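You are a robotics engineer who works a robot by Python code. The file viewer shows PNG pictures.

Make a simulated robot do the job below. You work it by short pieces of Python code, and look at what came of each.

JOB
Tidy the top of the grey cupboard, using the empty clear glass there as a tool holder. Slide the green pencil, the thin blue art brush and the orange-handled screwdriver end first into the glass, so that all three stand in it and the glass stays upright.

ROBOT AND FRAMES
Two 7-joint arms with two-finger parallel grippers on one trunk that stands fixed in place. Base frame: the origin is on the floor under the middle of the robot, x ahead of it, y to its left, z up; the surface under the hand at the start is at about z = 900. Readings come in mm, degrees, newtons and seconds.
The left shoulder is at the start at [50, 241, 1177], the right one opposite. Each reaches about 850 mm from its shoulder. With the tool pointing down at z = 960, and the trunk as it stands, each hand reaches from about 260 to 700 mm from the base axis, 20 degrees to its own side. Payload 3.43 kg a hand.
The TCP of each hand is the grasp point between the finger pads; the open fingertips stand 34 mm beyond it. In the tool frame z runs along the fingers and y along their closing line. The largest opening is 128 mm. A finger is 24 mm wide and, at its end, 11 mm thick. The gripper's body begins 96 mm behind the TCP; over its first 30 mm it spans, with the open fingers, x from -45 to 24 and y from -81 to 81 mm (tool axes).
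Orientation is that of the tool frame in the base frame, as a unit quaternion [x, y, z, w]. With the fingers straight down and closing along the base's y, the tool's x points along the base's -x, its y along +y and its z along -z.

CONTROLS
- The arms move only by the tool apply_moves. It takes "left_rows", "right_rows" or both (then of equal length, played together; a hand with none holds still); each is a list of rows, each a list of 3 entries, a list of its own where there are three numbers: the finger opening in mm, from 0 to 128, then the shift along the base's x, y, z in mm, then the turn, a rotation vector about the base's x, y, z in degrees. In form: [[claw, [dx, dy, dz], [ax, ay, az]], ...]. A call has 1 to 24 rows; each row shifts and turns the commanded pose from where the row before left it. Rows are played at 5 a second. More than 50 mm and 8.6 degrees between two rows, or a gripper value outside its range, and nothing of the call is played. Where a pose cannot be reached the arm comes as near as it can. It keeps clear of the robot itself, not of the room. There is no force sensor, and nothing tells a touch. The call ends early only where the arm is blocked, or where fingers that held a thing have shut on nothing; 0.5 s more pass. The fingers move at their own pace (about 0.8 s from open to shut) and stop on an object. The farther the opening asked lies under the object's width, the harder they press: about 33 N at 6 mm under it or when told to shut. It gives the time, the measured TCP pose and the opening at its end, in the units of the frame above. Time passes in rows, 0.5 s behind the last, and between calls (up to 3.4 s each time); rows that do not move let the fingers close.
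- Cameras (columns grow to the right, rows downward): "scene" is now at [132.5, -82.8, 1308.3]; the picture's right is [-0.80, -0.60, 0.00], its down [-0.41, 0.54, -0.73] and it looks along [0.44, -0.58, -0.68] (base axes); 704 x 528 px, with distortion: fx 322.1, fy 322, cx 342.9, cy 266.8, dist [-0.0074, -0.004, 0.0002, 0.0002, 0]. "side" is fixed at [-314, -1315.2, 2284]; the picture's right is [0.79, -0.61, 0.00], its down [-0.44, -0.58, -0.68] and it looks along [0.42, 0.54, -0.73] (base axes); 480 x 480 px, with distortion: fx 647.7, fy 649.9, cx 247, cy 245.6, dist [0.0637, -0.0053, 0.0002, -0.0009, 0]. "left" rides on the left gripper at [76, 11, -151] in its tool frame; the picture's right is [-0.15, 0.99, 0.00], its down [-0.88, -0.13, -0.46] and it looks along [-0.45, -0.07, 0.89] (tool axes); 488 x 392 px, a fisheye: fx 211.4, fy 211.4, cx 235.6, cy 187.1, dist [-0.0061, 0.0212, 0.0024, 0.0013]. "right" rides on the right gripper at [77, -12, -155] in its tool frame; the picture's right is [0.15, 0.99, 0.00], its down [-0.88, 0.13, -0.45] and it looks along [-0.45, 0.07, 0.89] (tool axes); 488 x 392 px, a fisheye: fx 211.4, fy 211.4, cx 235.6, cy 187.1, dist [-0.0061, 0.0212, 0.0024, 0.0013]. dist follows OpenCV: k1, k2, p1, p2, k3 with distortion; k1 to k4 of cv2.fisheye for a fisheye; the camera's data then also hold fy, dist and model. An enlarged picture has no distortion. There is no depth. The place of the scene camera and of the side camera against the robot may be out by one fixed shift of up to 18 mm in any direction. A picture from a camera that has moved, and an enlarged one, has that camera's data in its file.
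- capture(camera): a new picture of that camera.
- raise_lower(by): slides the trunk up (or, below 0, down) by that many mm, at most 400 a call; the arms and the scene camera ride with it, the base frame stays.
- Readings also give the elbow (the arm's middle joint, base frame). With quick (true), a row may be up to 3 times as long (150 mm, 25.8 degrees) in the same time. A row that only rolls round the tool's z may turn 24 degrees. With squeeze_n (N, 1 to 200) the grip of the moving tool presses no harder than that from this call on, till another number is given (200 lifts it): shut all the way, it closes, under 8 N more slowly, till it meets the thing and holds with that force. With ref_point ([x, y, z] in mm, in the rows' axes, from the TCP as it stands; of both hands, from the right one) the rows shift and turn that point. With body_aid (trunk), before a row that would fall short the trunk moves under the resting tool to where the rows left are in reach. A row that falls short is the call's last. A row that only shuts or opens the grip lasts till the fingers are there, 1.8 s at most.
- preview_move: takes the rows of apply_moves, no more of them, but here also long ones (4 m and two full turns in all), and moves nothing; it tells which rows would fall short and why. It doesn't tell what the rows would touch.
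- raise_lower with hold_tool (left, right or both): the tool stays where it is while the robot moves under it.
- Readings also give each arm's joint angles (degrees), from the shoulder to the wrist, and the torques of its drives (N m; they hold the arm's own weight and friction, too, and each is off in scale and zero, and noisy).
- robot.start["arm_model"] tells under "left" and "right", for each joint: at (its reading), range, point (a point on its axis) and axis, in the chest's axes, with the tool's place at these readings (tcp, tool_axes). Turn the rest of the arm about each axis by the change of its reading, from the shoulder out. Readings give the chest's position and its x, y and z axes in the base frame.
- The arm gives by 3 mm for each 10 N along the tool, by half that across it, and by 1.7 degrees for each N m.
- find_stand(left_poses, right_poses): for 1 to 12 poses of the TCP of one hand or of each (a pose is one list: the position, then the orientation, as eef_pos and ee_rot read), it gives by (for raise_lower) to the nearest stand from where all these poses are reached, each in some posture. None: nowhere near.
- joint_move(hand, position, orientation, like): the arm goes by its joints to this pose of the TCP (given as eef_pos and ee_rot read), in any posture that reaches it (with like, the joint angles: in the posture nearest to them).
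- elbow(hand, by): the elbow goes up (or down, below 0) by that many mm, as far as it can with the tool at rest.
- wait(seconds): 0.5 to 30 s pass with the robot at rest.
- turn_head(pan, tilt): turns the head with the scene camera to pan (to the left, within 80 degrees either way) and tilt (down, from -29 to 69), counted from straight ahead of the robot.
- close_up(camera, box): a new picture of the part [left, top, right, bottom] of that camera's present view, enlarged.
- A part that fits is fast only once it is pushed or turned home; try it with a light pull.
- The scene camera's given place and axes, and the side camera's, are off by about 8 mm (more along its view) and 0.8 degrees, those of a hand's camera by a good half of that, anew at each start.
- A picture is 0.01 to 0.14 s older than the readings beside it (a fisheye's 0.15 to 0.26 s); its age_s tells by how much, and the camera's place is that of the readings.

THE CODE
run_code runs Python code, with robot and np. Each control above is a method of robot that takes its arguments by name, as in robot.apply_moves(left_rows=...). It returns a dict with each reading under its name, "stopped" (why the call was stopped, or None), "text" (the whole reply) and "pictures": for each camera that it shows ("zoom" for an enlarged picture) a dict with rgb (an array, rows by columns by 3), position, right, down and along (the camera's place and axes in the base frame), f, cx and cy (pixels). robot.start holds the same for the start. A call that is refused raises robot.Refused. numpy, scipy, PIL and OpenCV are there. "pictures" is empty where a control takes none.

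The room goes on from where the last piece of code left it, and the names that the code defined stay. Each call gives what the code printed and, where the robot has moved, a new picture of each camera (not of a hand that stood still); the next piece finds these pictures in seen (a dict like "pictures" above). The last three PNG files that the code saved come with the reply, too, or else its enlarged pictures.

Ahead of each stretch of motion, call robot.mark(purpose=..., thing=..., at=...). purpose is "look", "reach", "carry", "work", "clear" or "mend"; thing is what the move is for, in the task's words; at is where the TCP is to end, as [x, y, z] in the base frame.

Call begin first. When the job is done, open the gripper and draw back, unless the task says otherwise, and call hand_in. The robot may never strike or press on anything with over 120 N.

Request:
begin()

```text
The code runs in /workdir/runs/start0.
time_s: 0.0
left_eef_pos: [300.5, -57.7, 1291.3]
left_ee_rot: [-0.001, 1.0, 0.0, -0.001]
left_grip_width: 128.2
left_joint angles: [132.1, -2.6, -71.7, 69.6, -52.0, 115.2, -91.9]
left_joint torques: [10.11, 4.16, 4.43, -2.4, 0.07, 0.06, -0.06]
left_elbow: [273.1, 209.0, 1391.0]
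right_eef_pos: [367.7, -424.9, 1228.8]
right_ee_rot: [0.0, 1.0, 0.0, 0.001]
right_grip_width: 127.8
right_joint angles: [-4.6, 129.1, 23.2, 88.1, 129.9, -104.6, 13.4]
right_joint torques: [6.93, 8.6, 4.27, -2.95, -0.05, -0.09, 0.05]
right_elbow: [84.3, -478.6, 1376.7]
trunk travel left (down, up): [-348.0, 53.0]
chest position: [1.6, -0.0, 1176.8]
chest axes: [[1.0, 0.0004, 0.0], [-0.0004, 1.0, 0.0], [0.0, 0.0, 1.0]]
head pan, tilt: [-53.0, 42.9]
at 0 s; pictures: scene, right, left, side
```

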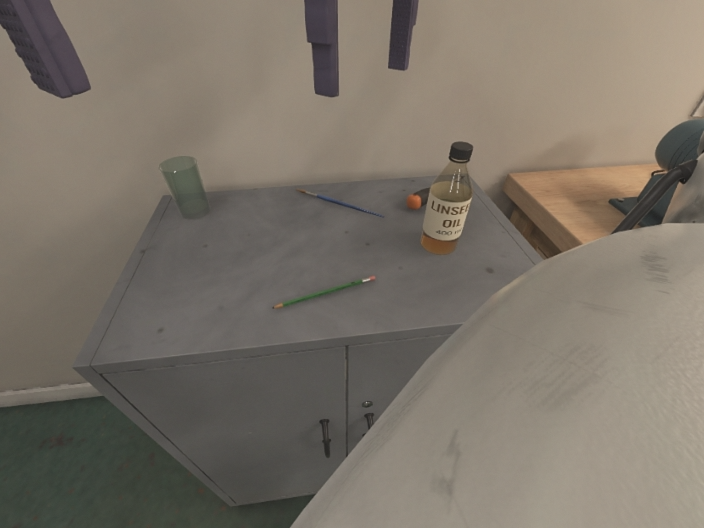

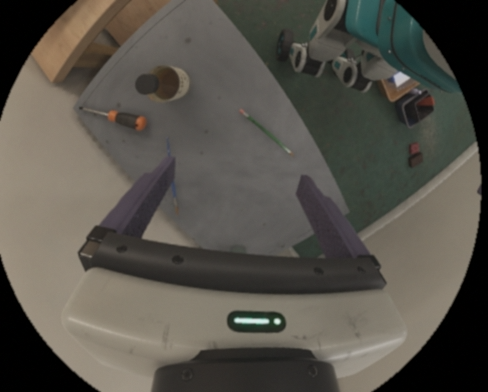

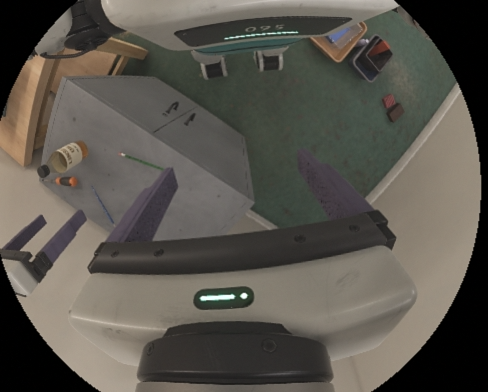

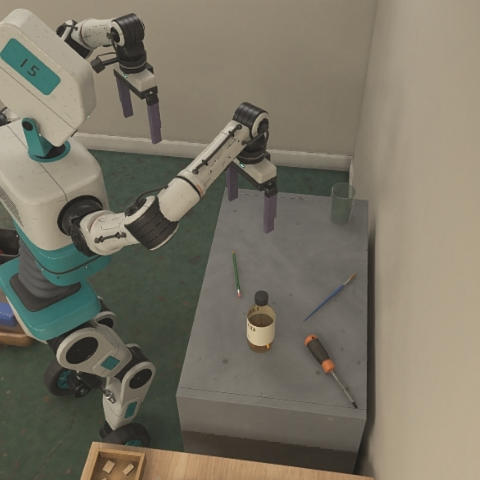

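```python
print(robot.start.keys())
print(robot.start['text'])
for k,v in robot.start['pictures'].items():
    print(k,{a:(b if a!='rgb' else b.shape) for a,b in v.items()})
print(robot.start['arm_model'])
a=robot.close_up(camera='scene',box=[140,140,260,230])
b=robot.close_up(camera='side',box=[290,320,380,420])
c=robot.close_up(camera='side',box=[300,165,380,245])
for r in (a,b,c):
    print(r['text']); print({k:(v if k!='rgb' else v.shape) for k,v in r['pictures']['zoom'].items()})
```

```text
dict_keys(['stopped', 'text', 'time_s', 'left_eef_pos', 'left_ee_rot', 'left_grip_width', 'left_joint angles', 'left_joint torques', 'left_elbow', 'right_eef_pos', 'right_ee_rot', 'right_grip_width', 'right_joint angles', 'right_joint torques', 'right_elbow', 'trunk travel left (down, up)', 'chest position', 'chest axes', 'head pan, tilt', 'pictures', 'arm_model'])
time_s: 0.0
left_eef_pos: [300.5, -57.7, 1291.3]
left_ee_rot: [-0.001, 1.0, 0.0, -0.001]
left_grip_width: 128.2
left_joint angles: [132.1, -2.6, -71.7, 69.6, -52.0, 115.2, -91.9]
left_joint torques: [10.11, 4.16, 4.43, -2.4, 0.07, 0.06, -0.06]
left_elbow: [273.1, 209.0, 1391.0]
right_eef_pos: [367.7, -424.9, 1228.8]
right_ee_rot: [0.0, 1.0, 0.0, 0.001]
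right_grip_width: 127.8
right_joint angles: [-4.6, 129.1, 23.2, 88.1, 129.9, -104.6, 13.4]
right_joint torques: [6.93, 8.6, 4.27, -2.95, -0.05, -0.09, 0.05]
right_elbow: [84.3, -478.6, 1376.7]
trunk travel left (down, up): [-348.0, 53.0]
chest position: [1.6, -0.0, 1176.8]
chest axes: [[1.0, 0.0004, 0.0], [-0.0004, 1.0, 0.0], [0.0, 0.0, 1.0]]
head pan, tilt: [-53.0, 42.9]
scene {'position': array([ 132.5,  -82.8, 1308.3]), 'right': array([-0.7981, -0.6026,  0.    ]), 'down': array([-0.4105,  0.5437, -0.7321]), 'along': array([ 0.4411, -0.5842, -0.6812]), 'f': 322.1, 'cx': 342.9, 'cy': 266.8, 'fy': 322.0, 'dist': array([-0.0074, -0.004 ,  0.0002,  0.0002,  0.    ]), 'model': 'radial', 'age_s': 0.022, 'rgb': (528, 704, 3)}
right {'position': array([ 289.9, -436.7, 1384.7]), 'right': array([-0.1464,  0.9892,  0.0025]), 'down': array([0.8804, 0.1292, 0.4564]), 'along': array([ 0.4511,  0.069 , -0.8898]), 'f': 211.4, 'cx': 235.6, 'cy': 187.1, 'fy': 211.4, 'dist': array([-0.0061,  0.0212,  0.0024,  0.0013]), 'model': 'fisheye', 'age_s': 0.234, 'rgb': (392, 488, 3)}
left {'position': array([ 224.9,  -46.8, 1443.2]), 'right': array([0.1444, 0.9895, 0.    ]), 'down': array([ 0.8812, -0.1286,  0.455 ]), 'along': array([ 0.4503, -0.0657, -0.8905]), 'f': 211.4, 'cx': 235.6, 'cy': 187.1, 'fy': 211.4, 'dist': array([-0.0061,  0.0212,  0.0024,  0.0013]), 'model': 'fisheye', 'age_s': 0.212, 'rgb': (392, 488, 3)}
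side {'position': array([ -314. , -1315.2,  2284. ]), 'right': array([ 0.793 , -0.6092,  0.    ]), 'down': array([-0.4445, -0.5786, -0.6839]), 'along': array([ 0.4166,  0.5423, -0.7296]), 'f': 647.7, 'cx': 247.0, 'cy': 245.6, 'fy': 649.9, 'dist': array([ 0.0637, -0.0053,  0.0002, -0.0009,  0.    ]), 'model': 'radial', 'age_s': 0.025, 'rgb': (480, 480, 3)}
{'left': {'at': [132.12, -2.55, -71.69, 69.63, -51.95, 115.16, -91.88], 'range': [[-66.0, 170.0], [-23.0, 147.0], [-147.0, 147.0], [2.0, 144.0], [-164.0, 164.0], [-115.0, 115.0], [-172.0, 172.0]], 'point': [[50.0, 176.8, 0.0], [50.0, 241.2, 0.0], [118.9, 237.0, 62.3], [274.9, 208.4, 211.8], [293.4, 127.3, 263.7], [299.7, -57.2, 350.5], [299.7, -57.2, 295.5]], 'axis': [[0.0, -1.0, 0.0], [-0.6707, 0.0, 0.7418], [-0.741, 0.0446, -0.67], [0.6263, -0.3139, -0.7136], [-0.031, 0.9046, -0.4251], [0.9994, 0.0336, -0.0013], [0.0013, 0.0, 1.0]], 'slides': [False, False, False, False, False, False, False], 'tcp': [299.4, -57.2, 114.5], 'tool_axes': [[-1.0, -0.0008, 0.0013], [-0.0008, 1.0, 0.0], [-0.0013, 0.0, -1.0]]}, 'right': {'at': [-4.6, 129.15, 23.23, 88.08, 129.92, -104.56, 13.37], 'range': [[-66.0, 170.0], [-23.0, 147.0], [-147.0, 147.0], [2.0, 144.0], [-164.0, 164.0], [-115.0, 115.0], [-172.0, 172.0]], 'point': [[50.0, -176.7, 0.0], [50.0, -241.1, 0.0], [54.7, -313.3, 58.5], [84.5, -476.6, 199.7], [175.3, -470.8, 236.3], [367.4, -425.4, 287.8], [367.4, -425.4, 232.8]], 'axis': [[0.0, -1.0, 0.0], [-0.9968, 0.0, 0.0802], [0.0506, -0.7755, 0.6293], [-0.3361, 0.5801, 0.742], [0.9416, 0.2229, 0.2522], [0.2303, -0.9731, 0.0003], [0.0009, -0.0001, -1.0]], 'slides': [False, False, False, False, False, False, False], 'tcp': [367.6, -425.4, 51.8], 'tool_axes': [[-1.0, 0.001, -0.0009], [0.001, 1.0, -0.0001], [0.0009, -0.0001, -1.0]]}}
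5.78 times; it has an f, cx and cy of its own
{'position': array([ 132.5,  -82.8, 1308.3]), 'right': array([-0.7981, -0.6026,  0.    ]), 'down': array([-0.4105,  0.5437, -0.7321]), 'along': array([ 0.4411, -0.5842, -0.6812]), 'f': 1862.7, 'cx': 1181.9, 'cy': 737.7, 'age_s': 0.022, 'rgb': (525, 704, 3)}
4.85 times; it has an f, cx and cy of its own
{'position': array([ -314. , -1315.2,  2284. ]), 'right': array([ 0.793 , -0.6092,  0.    ]), 'down': array([-0.4445, -0.5786, -0.6839]), 'along': array([ 0.4166,  0.5423, -0.7296]), 'f': 3138.8, 'cx': -185.2, 'cy': -358.1, 'age_s': 0.025, 'rgb': (480, 480, 3)}
6.02 times; it has an f, cx and cy of its own
{'position': array([ -314. , -1315.2,  2284. ]), 'right': array([ 0.793 , -0.6092,  0.    ]), 'down': array([-0.4445, -0.5786, -0.6839]), 'along': array([ 0.4166,  0.5423, -0.7296]), 'f': 3897.8, 'cx': -318.8, 'cy': 483.1, 'age_s': 0.025, 'rgb': (480, 480, 3)}
at 0 s; pictures: 002_zoom.png, 003_zoom.png, 004_zoom.png
```

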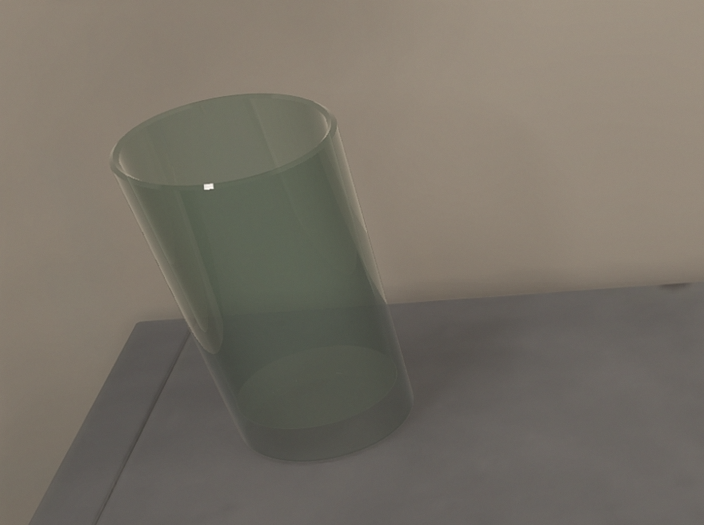

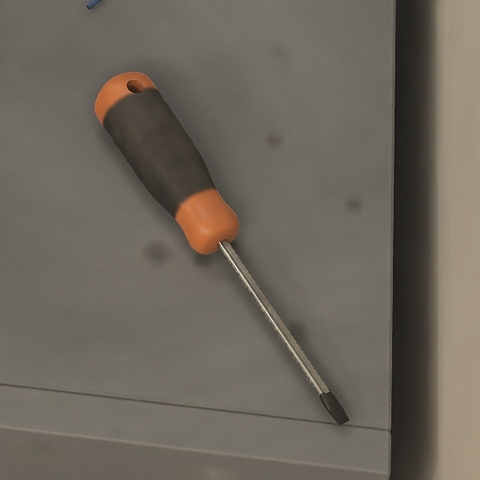

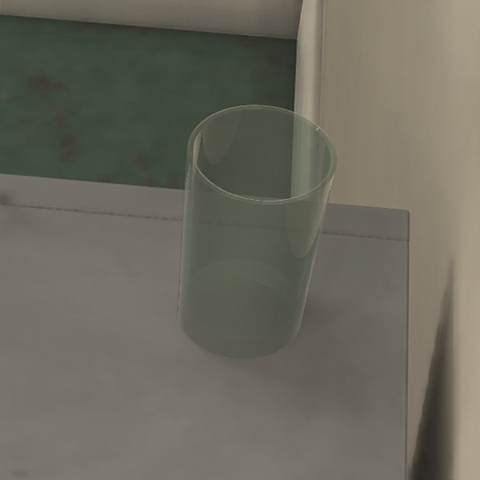

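```python
Z={'sc_glass':a['pictures']['zoom'],'sd_screw':b['pictures']['zoom'],'sd_glass':c['pictures']['zoom']}
Z['sc_brush']=robot.close_up(camera='scene',box=[285,160,405,250])['pictures']['zoom']
Z['sd_brush']=robot.close_up(camera='side',box=[290,258,370,338])['pictures']['zoom']
Z['sc_pencil']=robot.close_up(camera='scene',box=[265,250,385,340])['pictures']['zoom']
```

```text
at 0 s; pictures: 005_zoom.png, 006_zoom.png, 007_zoom.png
```

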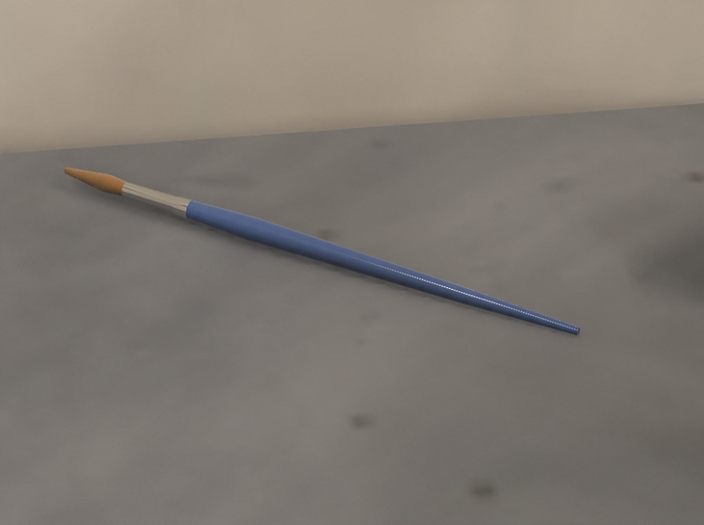

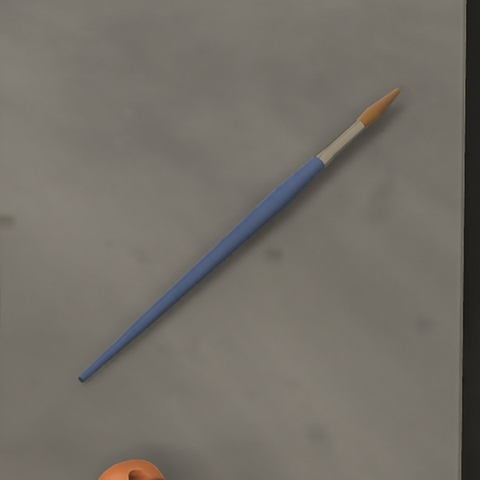

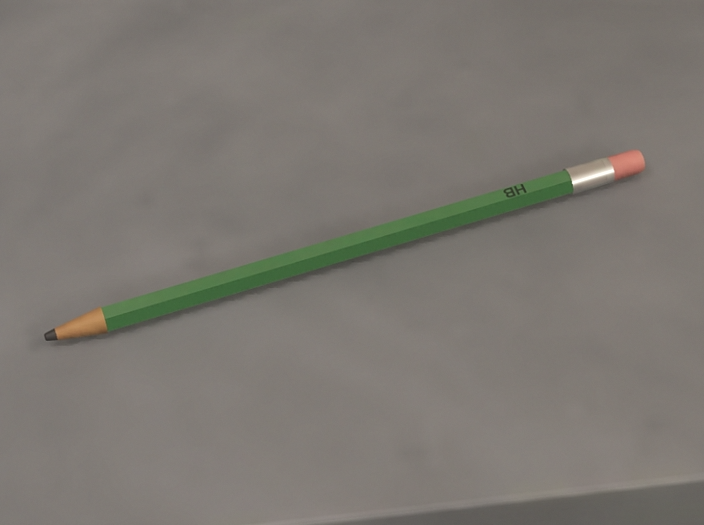

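```python
Z['sd_pencil']=robot.close_up(camera='side',box=[195,245,305,355])['pictures']['zoom']
Z['r_screw']=robot.close_up(camera='right',box=[70,50,200,150])['pictures']['zoom']
Z['r_pb']=robot.close_up(camera='right',box=[150,95,310,225])['pictures']['zoom']
```

```text
at 0 s; pictures: 008_zoom.png, 009_zoom.png, 010_zoom.png
```

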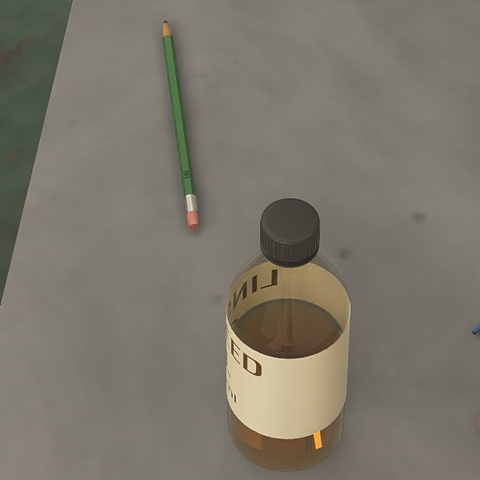

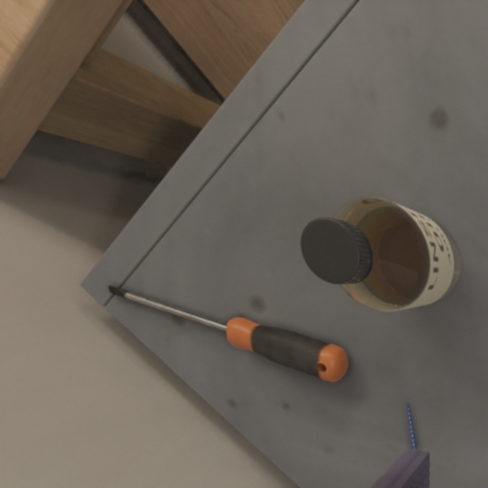

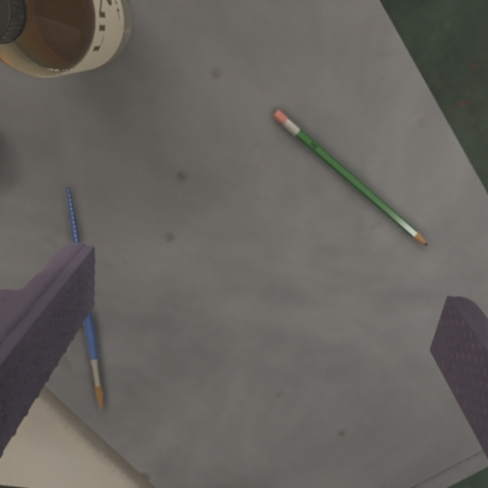

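```python
import cv2
from scipy.spatial.transform import Rotation as Rot
from scipy.optimize import least_squares
from PIL import Image
np.set_printoptions(precision=1,suppress=True,linewidth=150)
def camR(p): return np.stack([p['right'],p['down'],p['along']],1)
def raycam(p,uv):
    u,v=uv
    fy=p.get('fy',p['f'])
    K=np.array([[p['f'],0,p['cx']],[0,fy,p['cy']],[0,0,1.]])
    pt=np.array([[[u,v]]],float)
    if 'dist' in p and p.get('model')=='fisheye':
        x,y=cv2.fisheye.undistortPoints(pt,K,np.array(p['dist']))[0,0]
    elif 'dist' in p:
        x,y=cv2.undistortPoints(pt,K,np.array(p['dist']))[0,0]
    else: x,y=(u-p['cx'])/p['f'],(v-p['cy'])/fy
    d=np.array([x,y,1.]); return d/np.linalg.norm(d)
def ray(p,uv):
    d=camR(p)@raycam(p,uv); return np.array(p['position'],float),d/np.linalg.norm(d)
def proj(p,X):
    X=np.atleast_2d(X).astype(float)
    c=(X-p['position'])@np.linalg.inv(camR(p)).T
    fy=p.get('fy',p['f'])
    K=np.array([[p['f'],0,p['cx']],[0,fy,p['cy']],[0,0,1.]])
    if 'dist' in p and p.get('model')=='fisheye':
        return cv2.fisheye.projectPoints(c[None],np.zeros(3),np.zeros(3),K,np.array(p['dist']))[0][0]
    d=np.array(p['dist']) if 'dist' in p else np.zeros(5)
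    return cv2.projectPoints(c,np.zeros(3),np.zeros(3),K,d)[0][:,0]
def onz(p,uv,z):
    o,d=ray(p,uv); return o+d*(z-o[2])/d[2]
def tri(obs):
    A=np.zeros((3,3));b=np.zeros(3);rs=[]
    for p,uv in obs:
        o,d=ray(p,uv);M=np.eye(3)-np.outer(d,d);A+=M;b+=M@o;rs.append((o,M))
    X=np.linalg.solve(A,b)
    return X,np.array([np.linalg.norm(M@(X-o)) for o,M in rs])
S=robot.start['pictures']
pts={
'ptip':[('sc_pencil',(45,337)),('sd_pencil',(165.5,21)),('r_pb',(427,244))],
'pend':[('sc_pencil',(643,160)),('sd_pencil',(194,227)),('r_pb',(277,113))],
'btip':[('sc_brush',(65,170.5)),('sd_brush',(399,90)),('r_pb',(101.5,409))],
'bend':[('sc_brush',(579,331)),('sd_brush',(81,379.5)),('r_pb',(68.5,187)),('r_screw',(408,403.5))],
'bferr':[('sc_brush',(188,208)),('sd_brush',(321,160)),('r_pb',(94,360))],
'stip':[('sd_screw',(343,421)),('r_screw',(109,288))],
'sneck':[('sd_screw',(223,243)),('r_screw',(226,328))],
'shole':[('sd_screw',(135,87)),('r_screw',(322,368))],
'cap':[('sd_pencil',(290,219)),('r_screw',(330,250))],
'spot1':[('sc_brush',(361,421)),('sd_pencil',(419,217)),('r_pb',(169,237))],
'spot2':[('sc_brush',(483,490)),('sd_pencil',(345,253)),('r_pb',(181.5,176))],
'cornerG':[('sc_glass',(137,322)),('sd_glass',(409,210))],
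'cornerS':[('sd_screw',(389,474)),('r_screw',(81,286))],
}
for k,o in pts.items():
    X,e=tri([(Z[n],uv) for n,uv in o]);print(k,X,e,[onz(Z[n],uv,903)[:2] for n,uv in o])
for k in ['r_screw','r_pb']: print({a:b for a,b in Z[k].items() if a!='rgb'})
```

```text
ptip [ 426.  -277.8  910.1] [3.8 4.6 5.9] [array([ 427.6, -283. ]), array([ 432.4, -276.5]), array([ 428.5, -269. ])]
pend [ 335.  -427.6  912.9] [ 9.5  6.3 11.5] [array([ 332.5, -442.5]), array([ 342. , -427.6]), array([ 340.8, -416.7])]
btip [ 641.9 -559.5  915.2] [ 8.3  7.4 13.2] [array([ 660.2, -586.4]), array([ 654.3, -559.2]), array([ 646.9, -548.8])]
bend [ 420.5 -588.4  909.4] [15.1 10.   9.7 10.2] [array([ 420.5, -615.5]), array([ 426.8, -595.2]), array([ 424. , -580.5]), array([ 424.6, -580.1])]
bferr [ 584.4 -568.   914.9] [ 8.9  7.5 13.4] [array([ 598. , -594.6]), array([ 596.1, -568. ]), array([ 589.8, -557.1])]
stip [ 362.8 -856.8  893.2] [2.9 2.9] [array([ 361.2, -860.4]), array([ 358.7, -846.8])]
sneck [ 380.6 -749.6  903. ] [2.6 2.6] [array([ 383.4, -749.9]), array([ 378.1, -748.3])]
shole [ 401.2 -656.8  917.7] [2.7 2.7] [array([ 411.9, -650.1]), array([ 402. , -662.6])]
cap [ 298.2 -569.8 1083.1] [3. 3.] [array([ 393.4, -459. ]), array([ 298.9, -646.9])]
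spot1 [ 451.4 -504.6  909.8] [ 8.2  6.8 11.5] [array([ 452.9, -519.8]), array([ 458.3, -506.9]), array([ 455.2, -494. ])]
spot2 [ 396.9 -498.4  909.8] [ 9.   7.  11.8] [array([ 396. , -513.4]), array([ 403.7, -500.8]), array([ 401. , -487.5])]
cornerG [ 890.1 -367.2  907.4] [0.8 0.8] [array([ 899.9, -370.4]), array([ 893. , -364.9])]
cornerS [ 365.3 -888.8  885. ] [2.1 2.1] [array([ 358.9, -894.5]), array([ 360.7, -871.3])]
{'position': array([ 289.9, -436.7, 1384.7]), 'right': array([-0.1,  1. ,  0. ]), 'down': array([0.9, 0.1, 0.5]), 'along': array([ 0.5,  0.1, -0.9]), 'f': 476.8, 'cx': 569.9, 'cy': 522.6, 'age_s': 0.234}
{'position': array([ 289.9, -436.7, 1384.7]), 'right': array([-0.1,  1. ,  0. ]), 'down': array([0.9, 0.1, 0.5]), 'along': array([ 0.5,  0.1, -0.9]), 'f': 571.3, 'cx': 262.9, 'cy': 330.5, 'age_s': 0.234}
at 0 s; pictures: none, as the robot has not moved
```

```python
def zoom(cam,c,half=40,asp=1.0):
    W,H={'scene':(704,528),'side':(480,480),'left':(488,392),'right':(488,392)}[cam]
    hx,hy=half*asp,half
    cx=min(max(c[0],hx),W-hx); cy=min(max(c[1],hy),H-hy)
    return robot.close_up(camera=cam,box=[int(round(v)) for v in (cx-hx,cy-hy,cx+hx,cy+hy)])['pictures']['zoom']
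def sheet(ps,name,cols=3):
    ims=[p['rgb'] if isinstance(p,dict) else p for p in ps]
    h=max(i.shape[0] for i in ims); w=max(i.shape[1] for i in ims)
    rows=(len(ims)+cols-1)//cols
    out=np.zeros((rows*h,min(cols,len(ims))*w,3),np.uint8)
    for k,i in enumerate(ims): out[(k//cols)*h:(k//cols)*h+i.shape[0],(k%cols)*w:(k%cols)*w+i.shape[1]]=i
    Image.fromarray(out).save(name)
Z['r0_pencil']=zoom('right',(266,131),36)
Z['r0_brush']=zoom('right',(185,172),46)
Z['r0_screw']=zoom('right',(112,112),40)
```

```text
at 0 s; pictures: 011_zoom.png, 012_zoom.png, 013_zoom.png
```

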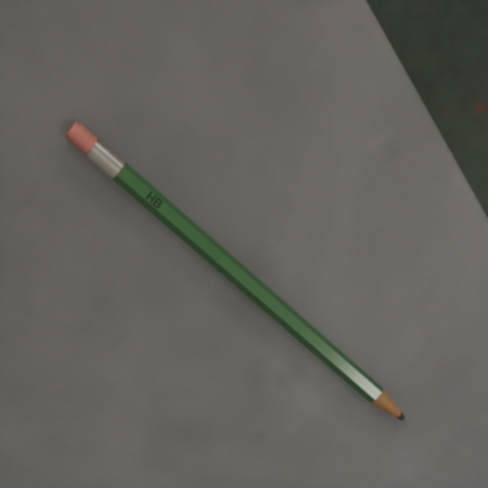

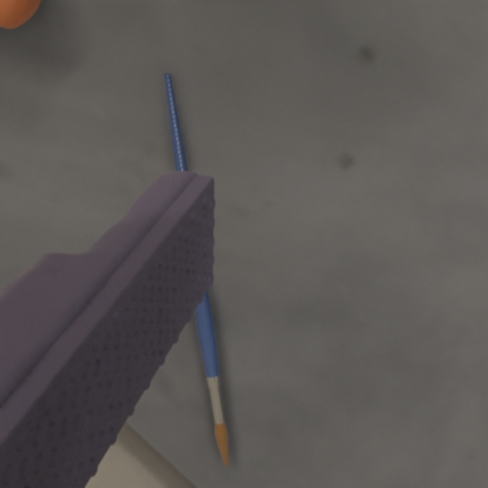

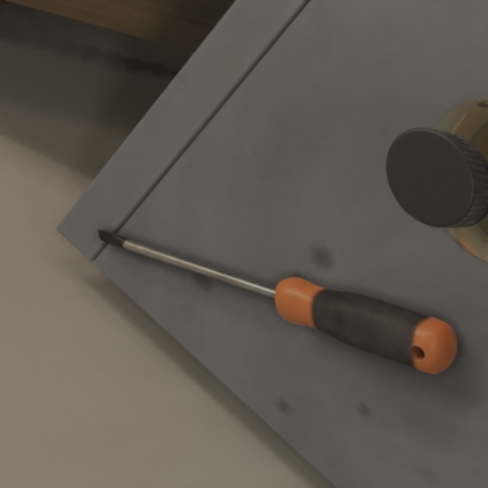

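```python
Z['sc_fing']=zoom('scene',(362,58),56,4/3)
Z['sd_fing']=zoom('side',(250,170),72)
Z['sd_lfing']=zoom('side',(135,95),55)
```

```text
at 0 s; pictures: 014_zoom.png, 015_zoom.png, 016_zoom.png
```

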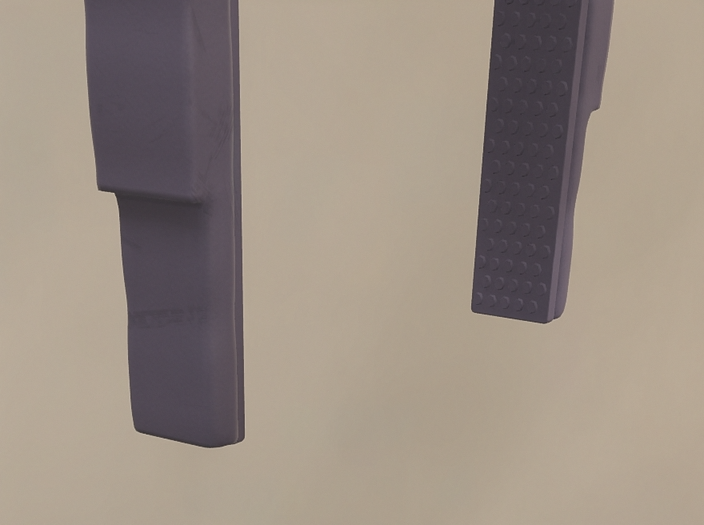

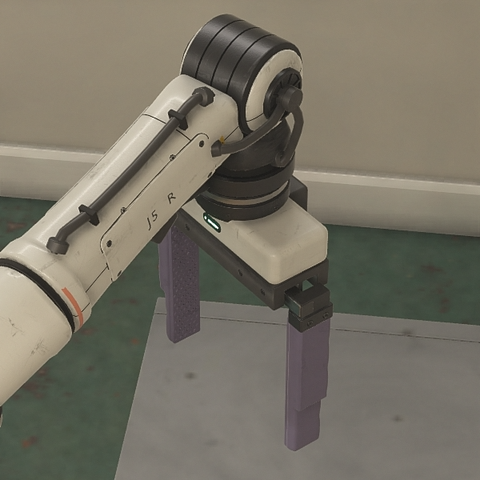

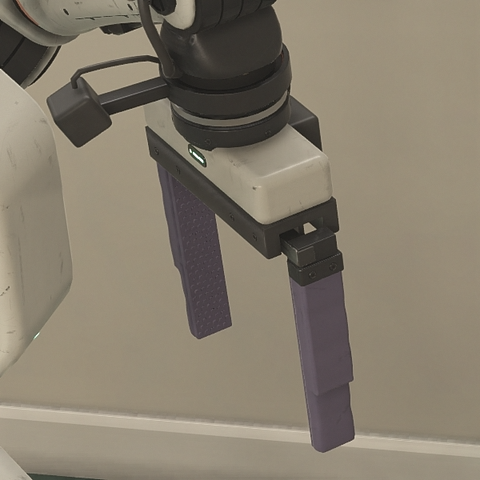

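```python
Z['r0_fR']=zoom('right',(312,190),36)
Z['sc_bottle']=zoom('scene',(452,198),62,4/3)
Z['l0_a']=zoom('left',(110,180),62)
def poseRT(r,h='right'):
    return Rot.from_quat(r[h+'_ee_rot']).as_matrix(),np.array(r[h+'_eef_pos'],float)
R0,t0=poseRT(robot.start)
cor=np.array([[12,64,34],[-12,64,34],[12,-64,34],[-12,-64,34]])
for n in ['r0_fR','r0_brush','sc_fing','sd_fing']:
    print(n,proj(Z[n],cor@R0.T+t0).round(0).tolist())
RL,tL=poseRT(robot.start,'left')
print(proj(Z['sd_lfing'],cor@RL.T+tL).round(0).tolist())
```

```text
r0_fR [[151.0, 113.0], [112.0, 238.0], [-619.0, 5.0], [-620.0, 141.0]]
r0_brush [[830.0, 232.0], [797.0, 336.0], [192.0, 143.0], [191.0, 256.0]]
sc_fing [[217.0, 530.0], [137.0, 509.0], [502.0, 407.0], [429.0, 393.0]]
sd_fing [[162.0, 348.0], [188.0, 334.0], [269.0, 447.0], [296.0, 432.0]]
[[186.0, 348.0], [221.0, 333.0], [298.0, 452.0], [333.0, 436.0]]
at 0 s; pictures: 017_zoom.png, 018_zoom.png, 019_zoom.png
```

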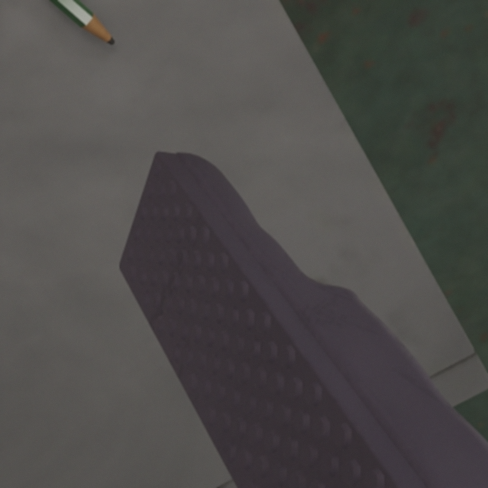

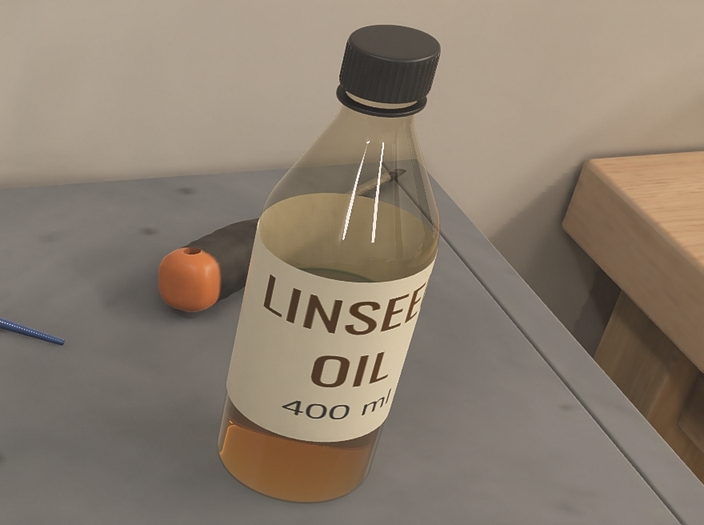

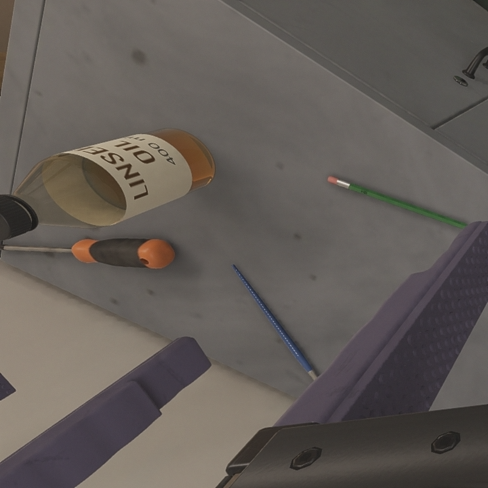

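```python
def camof(n): return {'sc':'scene','sd':'side'}.get(n[:2], 'right' if n[0]=='r' else 'left')
CAMS=['scene','side','right','left']
CORR={c:np.zeros(6) for c in CAMS}
def orth(M):
    u,_,vt=np.linalg.svd(M); return u@vt
def fix(p,cam,corr=None):
    c=(corr or CORR)[cam]; R=orth(camR(p)); R2=R@Rot.from_rotvec(np.radians(c[3:])).as_matrix()
    q=dict(p); q['position']=np.array(p['position'])+R@c[:3]; q['right'],q['down'],q['along']=R2.T; return q
def F(n): return fix(Z[n],camof(n))
pts={
'ptip':[('sc_pencil',(45,337)),('sd_pencil',(165.5,21)),('r0_pencil',(403.5,418.5))],
'pend':[('sc_pencil',(643,160)),('sd_pencil',(194,227)),('r0_pencil',(72,127)),('l0_a',(328,179))],
'pferr':[('sc_pencil',(568,181)),('sd_pencil',(190.5,195)),('r0_pencil',(120,171)),('l0_a',(349,186))],
'btip':[('sc_brush',(65,170.5)),('sd_brush',(399,90)),('r0_brush',(226,463))],
'bend':[('sc_brush',(579,331)),('sd_brush',(81,379.5)),('r0_brush',(167.5,74)),('l0_a',(235,265.5))],
'bferr':[('sc_brush',(188,208)),('sd_brush',(321,160)),('r0_brush',(212.5,377)),('l0_a',(311,372))],
'stip':[('sd_screw',(343,421)),('r0_screw',(99,234))],
'sneck':[('sd_screw',(223,243)),('r0_screw',(277,294))],
'shole':[('sd_screw',(135,87)),('r0_screw',(418,352)),('sc_bottle',(193,251)),('l0_a',(144,262))],
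'cap':[('sd_pencil',(290,219)),('r0_screw',(430,177)),('sc_bottle',(394,44))],
'spot1':[('sc_brush',(361,421)),('sd_pencil',(419,217)),('r0_brush',(346,161)),('l0_a',(313,278))],
'spot2':[('sc_brush',(483,490)),('sd_pencil',(345,253)),('r0_brush',(366,53)),('l0_a',(295,239))],
'spot3':[('sd_screw',(158,252)),('r0_screw',(322,257))],
'spot4':[('sd_screw',(354,205)),('r0_screw',(283,406)),('sc_bottle',(186,190)),('l0_a',(114,300))],
'spot5':[('sd_screw',(274,141)),('r0_screw',(364,410)),('sc_brush',(556,186))],
'spotG':[('sc_glass',(137,322)),('sd_glass',(409,210))],
'spotS':[('sd_screw',(389,474)),('r0_screw',(57,229))],
}
W=11.5
def T(R,t,p): return R@np.array(p,float)+t
known=[('r0_fR',(157,151),T(R0,t0,(W,64,34))),('r0_fR',(119,266),T(R0,t0,(-W,64,34))),
('r0_brush',(214,177),T(R0,t0,(W,-64,34))),('r0_brush',(213,283),T(R0,t0,(-W,-64,34))),
('sc_fing',(245,441),T(R0,t0,(W,64,34))),('sc_fing',(547,324),T(R0,t0,(W,-64,34))),('sc_fing',(471,312),T(R0,t0,(-W,-64,34))),
('sd_fing',(174,343),T(R0,t0,(W,64,34))),('sd_fing',(200,330),T(R0,t0,(-W,64,34))),('sd_fing',(285,443),T(R0,t0,(W,-64,34))),
('sd_lfing',(197,339),T(RL,tL,(W,64,34))),('sd_lfing',(232,324),T(RL,tL,(-W,64,34))),('sd_lfing',(311,444),T(RL,tL,(W,-64,34)))]
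def bundle(verbose=True):
    global CORR,P,ZS
    names=list(pts)
    pre={}
    def prep(n,uv):
        return (camof(n),orth(camR(Z[n])),np.array(Z[n]['position'],float),raycam(Z[n],uv))
    ob=[(i,n)+prep(n,uv) for i,k in enumerate(names) for n,uv in pts[k]]
    kn=[(X,n)+prep(n,uv) for n,uv,X in known]
    x0=np.concatenate([np.zeros(24),[900.]]+[tri([(Z[n],uv) for n,uv in pts[k]])[0] for k in names])
    def res(x,show=False):
        cs={c:x[6*i:6*i+6] for i,c in enumerate(CAMS)}
        Rs={c:Rot.from_rotvec(np.radians(cs[c][3:])).as_matrix() for c in CAMS}
        Pn=x[25:].reshape(-1,3); r=[]
        def e(X,c,R,o,d):
            v=Rs[c].T@(R.T@(X-o)-cs[c][:3]); return v-d*(v@d)
        for i,n,c,R,o,d in ob:
            ee=e(Pn[i],c,R,o,d); s={'scene':.7,'side':.8,'right':.6,'left':1.5}[c]
            r.append(ee/s)
            if show and np.linalg.norm(ee)>1.5: print('  res',names[i],n,round(np.linalg.norm(ee),1))
        for X,n,c,R,o,d in kn:
            ee=e(X,c,R,o,d); r.append(ee/(0.5 if c=='right' else 1.0))
            if show and np.linalg.norm(ee)>1.0: print('  known',n,round(np.linalg.norm(ee),1))
        for c in CAMS:
            st,sr=(12,.8) if c in('scene','side') else (4,.5)
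            r.append(cs[c][:3]/st); r.append(cs[c][3:]/sr)
        r.append(np.array([(Pn[i,2]-x[24])/.4 for i,k in enumerate(names) if k.startswith('spot')]))
        return np.concatenate(r)
    s=least_squares(res,x0,loss='soft_l1'); x=s.x
    CORR={c:x[6*i:6*i+6] for i,c in enumerate(CAMS)}; ZS=x[24]; P=dict(zip(names,x[25:].reshape(-1,3)))
    sd=np.sqrt(np.diag(np.linalg.inv(s.jac.T@s.jac)))
    res(x,True)
    if verbose:
        for c in CAMS: print(c,np.round(CORR[c],2).tolist())
        print('surface',round(ZS,2),'+-',round(sd[24],2))
        for i,k in enumerate(names): print(k,P[k],sd[25+3*i:28+3*i])
bundle()
```

```text
res bend l0_a 2.6
  res spot2 l0_a 2.9
  res spot4 l0_a 2.2
  res spot5 sc_brush 55.0
scene [-5.3, 7.46, 21.06, -0.25, -0.43, 0.05]
side [-1.78, 2.36, 23.03, 0.03, -0.29, 0.0]
right [-2.24, -5.57, -5.53, -0.01, -0.13, -0.01]
left [1.09, -1.54, -2.35, -0.17, -0.85, 0.1]
surface 901.18 +- 1.73
ptip [ 422.5 -273.1  905. ] [1.6 1.2 2.1]
pend [ 333.3 -422.1  905.7] [1.2 1.  1.9]
pferr [ 345.5 -402.   906.6] [1.2 1.  1.9]
btip [ 638.4 -553.   907.8] [2.3 1.6 1.9]
bend [ 418.2 -586.1  902.9] [1.4 1.4 1.8]
bferr [ 581.7 -561.6  907.1] [2.  1.6 1.9]
stip [ 351.6 -850.1  907.9] [1.5 2.2 1.9]
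sneck [ 369.3 -744.7  916. ] [1.4 1.8 1.9]
shole [ 388.  -654.7  932.6] [1.3 1.5 1.7]
cap [ 288.7 -569.7 1091.4] [0.8 0.8 1.1]
spot1 [ 449.7 -498.4  901.3] [1.5 1.2 1.7]
spot2 [ 395.4 -492.7  901.4] [1.3 1.1 1.7]
spot3 [ 346.2 -722.8  901.2] [1.4 1.7 1.8]
spot4 [ 444.6 -762.8  901.3] [1.6 2.  1.8]
spot5 [ 439.8 -708.4  900.9] [1.5 1.8 1.8]
spotG [ 878.2 -356.5  901.1] [3.9 1.9 1.8]
spotS [ 353.3 -880.9  901. ] [1.6 2.4 1.8]
at 0 s; pictures: none, as the robot has not moved
```

```python
pts['spot5']=pts['spot5'][:2]; bundle(False); print(ZS)
def fitcircle(obs,x0,fixz=None):
    def r(x):
        z=fixz if fixz is not None else x[2]
        out=[]
        for p,uv in obs:
            o,d=ray(p,uv); q=o+d*(z-o[2])/d[2]; v=q[:2]-x[:2]; n=v/np.linalg.norm(v)
            out.append((np.linalg.norm(v)-x[3])/np.sqrt(1+((n@d[:2])/d[2])**2))
        if fixz is not None: out.append(x[2]-fixz)
        return out
    s=least_squares(r,x0); return s.x,s.fun
rim=[(F('sc_glass'),uv) for uv in [(110,162),(338,122),(255,93),(208,189),(140,184),(310,158),(170,107)]]+[(F('sd_glass'),uv) for uv in [(187,148),(337,160),(257,105),(266,205),(210,188),(318,127)]]
print(fitcircle(rim,[800,-370,1015,35]))
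base=[(F('sc_glass'),uv) for uv in [(300,463),(255,452),(370,449),(405,424)]]+[(F('sd_glass'),uv) for uv in [(243,358),(190,337),(290,341),(180,320)]]
print(fitcircle(base,[800,-370,901,31],ZS)); print(fitcircle(base,[800,-370,901,31]))
floor=[(F('sc_glass'),uv) for uv in [(335,346),(290,430),(398,375),(236,402),(270,361)]]+[(F('sd_glass'),uv) for uv in [(237,258),(205,268)]]
print(fitcircle(floor,[800,-370,915,28]))
# widths
for n,a,b,z in [('r0_screw',(366,300),(352,345),916),('r0_screw',(326,290),(314,329),916),('r0_screw',(424,316),(408,365),916),('sd_screw',(128,163),(192,131),916),('r0_pencil',(126,164),(114,177),905)]:
    print(n,np.linalg.norm(onz(F(n),a,z)-onz(F(n),b,z)), (onz(F(n),a,z)+onz(F(n),b,z))/2)
print('handle end',onz(F('r0_screw'),(457,351),917))
sd=fix(S['side'],'side'); sc=fix(S['scene'],'scene')
print([onz(sd,uv,ZS) for uv in [(225,188),(368,200),(366,418),(177,396)]])
print(onz(sc,(74,368),ZS))
# wall: junction wall/floor in side view
print(onz(sd,(349,172),0),onz(sd,(349,185),0))
AM=robot.start['arm_model']['right']
def fk(q,chest=np.array([1.6,0,1176.8]),full=False):
    R=np.eye(3);t=np.zeros(3);ps=[];ax=[]
    for i in range(7):
        p=np.array(AM['point'][i]);a=np.array(AM['axis'][i]);a=a/np.linalg.norm(a)
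        ps.append(R@p+t+chest);ax.append(R@a)
        Ri=Rot.from_rotvec(a*np.radians(q[i]-AM['at'][i])).as_matrix()
        t=t+R@(p-Ri@p);R=R@Ri
    Rt=R@np.array(AM['tool_axes']).T; pt=R@np.array(AM['tcp'])+t+chest
    return (Rt,pt,np.array(ps),np.array(ax)) if full else (Rt,pt)
print(fk(robot.start['right_joint angles']))
```

```text
res bend l0_a 2.5
  res spot2 l0_a 2.8
  res spot4 l0_a 2.2
900.6058921641825
(array([ 755.7, -362.1, 1010.9,   35.8]), array([ 0.1, -0.2, -0.1,  0.3, -0.1,  0.1,  0.8, -0.1,  0.2, -0.1,  0. ,  0.1, -0.5]))
(array([ 756.4, -361.4,  900.6,   29.3]), array([-0.3,  0.1,  0.2,  0.5, -0.4, -0.2,  0. ,  0.1,  0. ]))
(array([ 756.4, -361.4,  900.8,   29.4]), array([-0.2,  0.1,  0.3,  0.5, -0.4, -0.3,  0. ,  0. ]))
(array([ 758.4, -362.5,  913.5,   28.6]), array([-0.4,  0.2,  0.1, -0.3,  0.4,  0.4, -0.1]))
r0_screw 31.09353176949443 [ 379.6 -697.2  916. ]
r0_screw 26.812225741210895 [ 375.2 -720.2  916. ]
r0_screw 34.24706548247662 [ 385.5 -663.   916. ]
sd_screw 39.42501670309482 [ 382.3 -683.5  916. ]
r0_pencil 6.217624375054049 [ 346.1 -402.1  905. ]
handle end [ 387.8 -637.3  917. ]
[array([561.8, -42.5, 900.6]), array([ 879.5, -356.6,  900.6]), array([ 354.3, -880.4,  900.6]), array([  39.1, -568.1,  900.6])]
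[563.2 -41.7 900.6]
[1738.   486.6    0. ] [1666.   410.6    0. ]
(array([[-1.,  0., -0.],
       [ 0.,  1.,  0.],
       [ 0.,  0., -1.]]), array([ 369. , -425.6, 1228.3]))
at 0 s; pictures: none, as the robot has not moved
```

```python
from scipy.interpolate import CubicSpline, PchipInterpolator
from scipy.spatial.transform import Slerp
GC=np.array([756.,-362.]); ZRIM=1011.; ZFL=913.
last=robot.start
def unit(v): v=np.array(v,float); return v/np.linalg.norm(v)
def Rdown(xdir):
    x=unit([xdir[0],xdir[1],0]); z=np.array([0,0,-1.]); return np.stack([x,np.cross(z,x),z],1)
def az(a): return np.array([np.cos(np.radians(a)),np.sin(np.radians(a)),0])
def Rins(lean,lean_az,h):
    up=np.cos(np.radians(lean))*np.array([0,0,1.])+np.sin(np.radians(lean))*az(lean_az)
    x=-up; hz=az(h); z=unit(hz-np.array([0,0,1.])*(hz@up)/up[2]); return np.stack([x,np.cross(z,x),z],1)
def path(start,wps,vmax=42,wmax=7.8,off=np.zeros(3),smooth=1.2,ease=2.0):
    """start,wps: (R,tcp,claw[,speed factor]); straight for tool point off, corners rounded, eased ends"""
    Wp=[start]+list(wps)
    pos=np.array([w[1]+w[0]@off for w in Wp]); rots=Rot.from_matrix([w[0] for w in Wp]); cl=np.array([w[2] for w in Wp],float)
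    s=[0]
    for i in range(1,len(Wp)):
        k=Wp[i][3] if len(Wp[i])>3 else 1
        d=max(np.linalg.norm(Wp[i][1]-Wp[i-1][1])/vmax,np.degrees((rots[i]*rots[i-1].inv()).magnitude())/wmax,1e-3)/k
        s.append(s[-1]+d)
    s=np.array(s);L=s[-1]; sl=Slerp(s,rots)
    def at(u):
        w=min(smooth,u,L-u); us=np.clip(u+np.linspace(-w,w,15),0,L)
        p=np.stack([np.interp(us,s,pos[:,j]) for j in range(3)],1).mean(0); R=sl(us).mean().as_matrix()
        return R,p-R@off,np.interp(u,s,cl)
    n=int(np.ceil(L+ease)); tt=np.linspace(0,n,n*40+1); e=min(ease,n/2)
    v=np.minimum(1,np.minimum(tt,n-tt)/e); c=np.concatenate([[0],np.cumsum((v[1:]+v[:-1])/2)]); c=c/c[-1]*L
    poses=[at(min(u,L)) for u in c[::40]]
    rows=[[float(round(b[2],1)),(b[1]-a[1]).round(2).tolist(),np.degrees(Rot.from_matrix(b[0]@a[0].T).as_rotvec()).round(3).tolist()] for a,b in zip(poses,poses[1:])]
    return rows,poses
def cur(claw):
    R,t=poseRT(last); return (R,t,claw)
def show(r):
    print('stopped',r['stopped'],'t',r['time_s'],'pos',r['right_eef_pos'],'rot',r['right_ee_rot'],'grip',r['right_grip_width'],'\n q',r['right_joint angles'],'elbow',r['right_elbow'],'chest',r['chest position'],'\n tq',r['right_joint torques'])
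def go(rows,**kw):
    global last
    assert len(rows)<=24,len(rows)
    last=robot.apply_moves(right_rows=rows,**kw); show(last); return last
def prev(start,wps):
    Wp=[start]+list(wps)
    rows=[[float(b[2]),(b[1]-a[1]).tolist(),np.degrees(Rot.from_matrix(b[0]@a[0].T).as_rotvec()).tolist()] for a,b in zip(Wp,Wp[1:])]
    r=robot.preview_move(right_rows=rows); print(r['text']); return r
up=np.array([0,0,1.])
u=unit((P['ptip']-P['pend'])*[1,1,0]); g=P['pend']+138*u; g[2]=ZS+35
Rp=Rdown(-u); off=np.array([138,0,31.])
def byfoot(R,foot,off): return np.array(foot,float)-R@off
Ra=Rins(10,10,-5); Rb=Rins(24,50,0)
foot=np.append(GC,ZFL+2)-20*az(50)
r=prev(cur(128),[(Rp,g+50*up,40),(Rp,g,40),(Rp,g+80*up,0),(Ra,byfoot(Ra,np.append(GC,ZRIM+25),off),0),(Rb,byfoot(Rb,foot,off),0)])
print(r.keys())
```

```text
every row is in reach
dict_keys(['stopped', 'text', 'every row is in reach', 'pictures'])
at 0 s; pictures: scene, side
```

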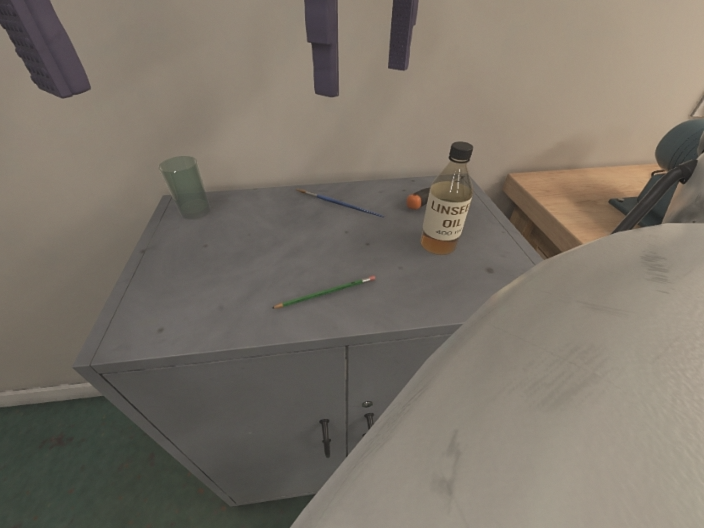

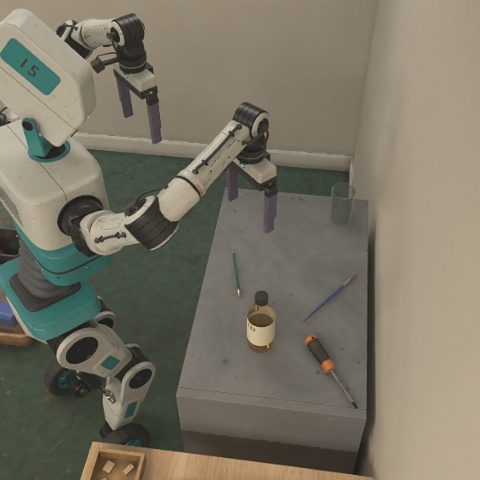

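```python
def ikstep(q,R,t):
    q=np.array(q,float)
    for _ in range(30):
        Rt,pt,ps,ax=fk(q,full=True)
        e=np.concatenate([(t-pt)/300,Rot.from_matrix(R@orth(Rt).T).as_rotvec()])
        J=np.concatenate([np.cross(ax,pt-ps).T/300,ax.T])
        q+=np.degrees(J.T@np.linalg.solve(J@J.T+1e-4*np.eye(6),e))*0.5
    return q
def sim(poses,q,every=2):
    for i,p in enumerate(poses):
        q=ikstep(q,p[0],p[1]); ps=fk(q,full=True)[2]
        if i%every==0 or i==len(poses)-1: print(i,p[1].round(),q.round(),'el',ps[3].round(),'wr',ps[5].round())
    return q
ub=unit((P['btip']-P['bend'])*[1,1,0]); gb=P['bend']+145*ub; gb[2]=ZS+35; Rbr=Rdown(-ub)
us=unit((P['shole']-P['stip'])*[1,1,0]); gs=P['stip']+160*us; gs[2]=ZS+37; Rs=Rdown(-us)
Rc=Rins(24,0,-10); Rd=Rins(18,-70,-15)
top=np.append(GC,ZRIM+25); bot=np.append(GC,ZFL+2)
allw=[(Rp,g+50*up,40),(Rp,g,40),(Rp,g+80*up,0),(Ra,byfoot(Ra,top,off),0),(Rb,byfoot(Rb,foot,off),0),(Rb,byfoot(Rb,foot,off)-60*Rb[:,2],0),
(Rbr,gb+50*up,40),(Rbr,gb,40),(Rbr,gb+80*up,0),(Ra,byfoot(Ra,top,off),0),(Rc,byfoot(Rc,bot-20*az(0),off),0),(Rc,byfoot(Rc,bot-20*az(0),off)-60*Rc[:,2],0),
(Rs,gs+100*up,60),(Rs,gs,60),(Rs,gs+130*up,60),(Rd,byfoot(Rd,top,off),0),(Rd,byfoot(Rd,bot-20*az(-70),off),0)]
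rows,poses=path(cur(128),allw)
sim(poses,last['right_joint angles'],4)
prev(cur(128),allw[:14])
```

```text
0 [ 368. -425. 1229.] [  -4.  129.   23.   88.  130. -105.   14.] el [  85. -477. 1376.] wr [ 367. -425. 1465.]
4 [ 382. -377. 1133.] [-12. 124.  26. 104. 125. -92.   3.] el [ 105. -494. 1349.] wr [ 382. -377. 1369.]
8 [ 401. -315. 1005.] [-32. 127.  30. 115. 115. -71. -14.] el [ 169. -484. 1331.] wr [ 401. -315. 1241.]
12 [ 417. -306. 1012.] [-33. 127.  32. 114. 115. -69. -17.] el [ 173. -482. 1332.] wr [ 406. -311. 1248.]
16 [ 520. -321. 1070.] [-30. 122.  33. 108. 107. -54.  -6.] el [ 154. -498. 1319.] wr [ 414. -353. 1278.]
20 [ 629. -337. 1121.] [-35. 126.  31. 102.  82. -29.  29.] el [ 173. -487. 1323.] wr [ 440. -363. 1261.]
24 [ 734. -352. 1164.] [-61. 129.  54.  88.  26. -32.  84.] el [ 238. -472. 1268.] wr [ 504. -340. 1218.]
28 [ 726. -336. 1061.] [-72. 129.  54.  90.   8. -32.  87.] el [ 252. -472. 1230.] wr [ 499. -335. 1126.]
32 [ 651. -407. 1041.] [-42. 132.  20.  94.  71. -20.  45.] el [ 206. -469. 1321.] wr [ 468. -401. 1190.]
36 [ 597. -502. 1007.] [-51. 130.  29.  66. 124. -56. -12.] el [ 224. -473. 1293.] wr [ 516. -497. 1229.]
40 [ 562. -565.  963.] [-76. 140.  35.  24. 137. -83. -33.] el [ 294. -430. 1220.] wr [ 562. -565. 1199.]
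44 [ 603. -520. 1050.] [-53. 134.  32.  53. 130. -67. -16.] el [ 238. -459. 1297.] wr [ 532. -519. 1276.]
48 [ 674. -440. 1112.] [-39. 134.  23.  79. 112. -28.  17.] el [ 207. -458. 1337.] wr [ 499. -432. 1270.]
52 [ 742. -364. 1161.] [-47. 186. -26.  85. 152.  31.  41.] el [ 290. -219. 1375.] wr [ 514. -344. 1218.]
56 [ 733. -354. 1068.] [-54. 189. -25.  86. 158.  25.  40.] el [ 311. -199. 1343.] wr [ 520. -318. 1163.]
60 [ 628. -434. 1068.] [-37. 167. -25.  95.  97.  27.  51.] el [ 246. -320. 1406.] wr [ 443. -442. 1213.]
64 [ 530. -537. 1056.] [-40. 162. -45.  80.  58.  55.  59.] el [ 251. -351. 1388.] wr [ 409. -570. 1255.]
68 [ 433. -640. 1044.] [-48. 152. -54.  60.  38.  73.  45.] el [ 255. -402. 1347.] wr [ 392. -660. 1275.]
72 [ 381. -694.  969.] [-58. 145. -53.  55.  32.  69.  33.] el [ 265. -432. 1297.] wr [ 381. -694. 1205.]
76 [ 393. -684. 1064.] [-49. 147. -58.  48.  31.  81.  38.] el [ 249. -424. 1332.] wr [ 383. -691. 1300.]
80 [ 477. -614. 1096.] [-43. 151. -53.  57.  45.  77.  58.] el [ 241. -403. 1362.] wr [ 392. -658. 1311.]
84 [ 565. -541. 1121.] [-36. 159. -45.  76.  64.  58.  70.] el [ 231. -365. 1398.] wr [ 404. -586. 1288.]
88 [ 652. -468. 1147.] [-33. 162. -26.  90. 102.  30.  59.] el [ 225. -343. 1414.] wr [ 441. -475. 1251.]
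92 [ 733. -399. 1158.] [-47. 186. -26.  87. 170.  30.  43.] el [ 291. -220. 1373.] wr [ 508. -345. 1206.]
96 [ 734. -375. 1052.] [-63. 191. -27.  87. 187.  41.  40.] el [ 331. -189. 1301.] wr [ 510. -315. 1095.]
right hand would fall short: row 7, 8, 9 (row 7: joint 2 at its end (1 is at the shoulder); short by 189.0 mm and 51.0 degrees; another posture of the arm reaches the last pose; with body_aid the robot looks for a place from which the rows are in reach)
at 0 s; pictures: scene, side
```

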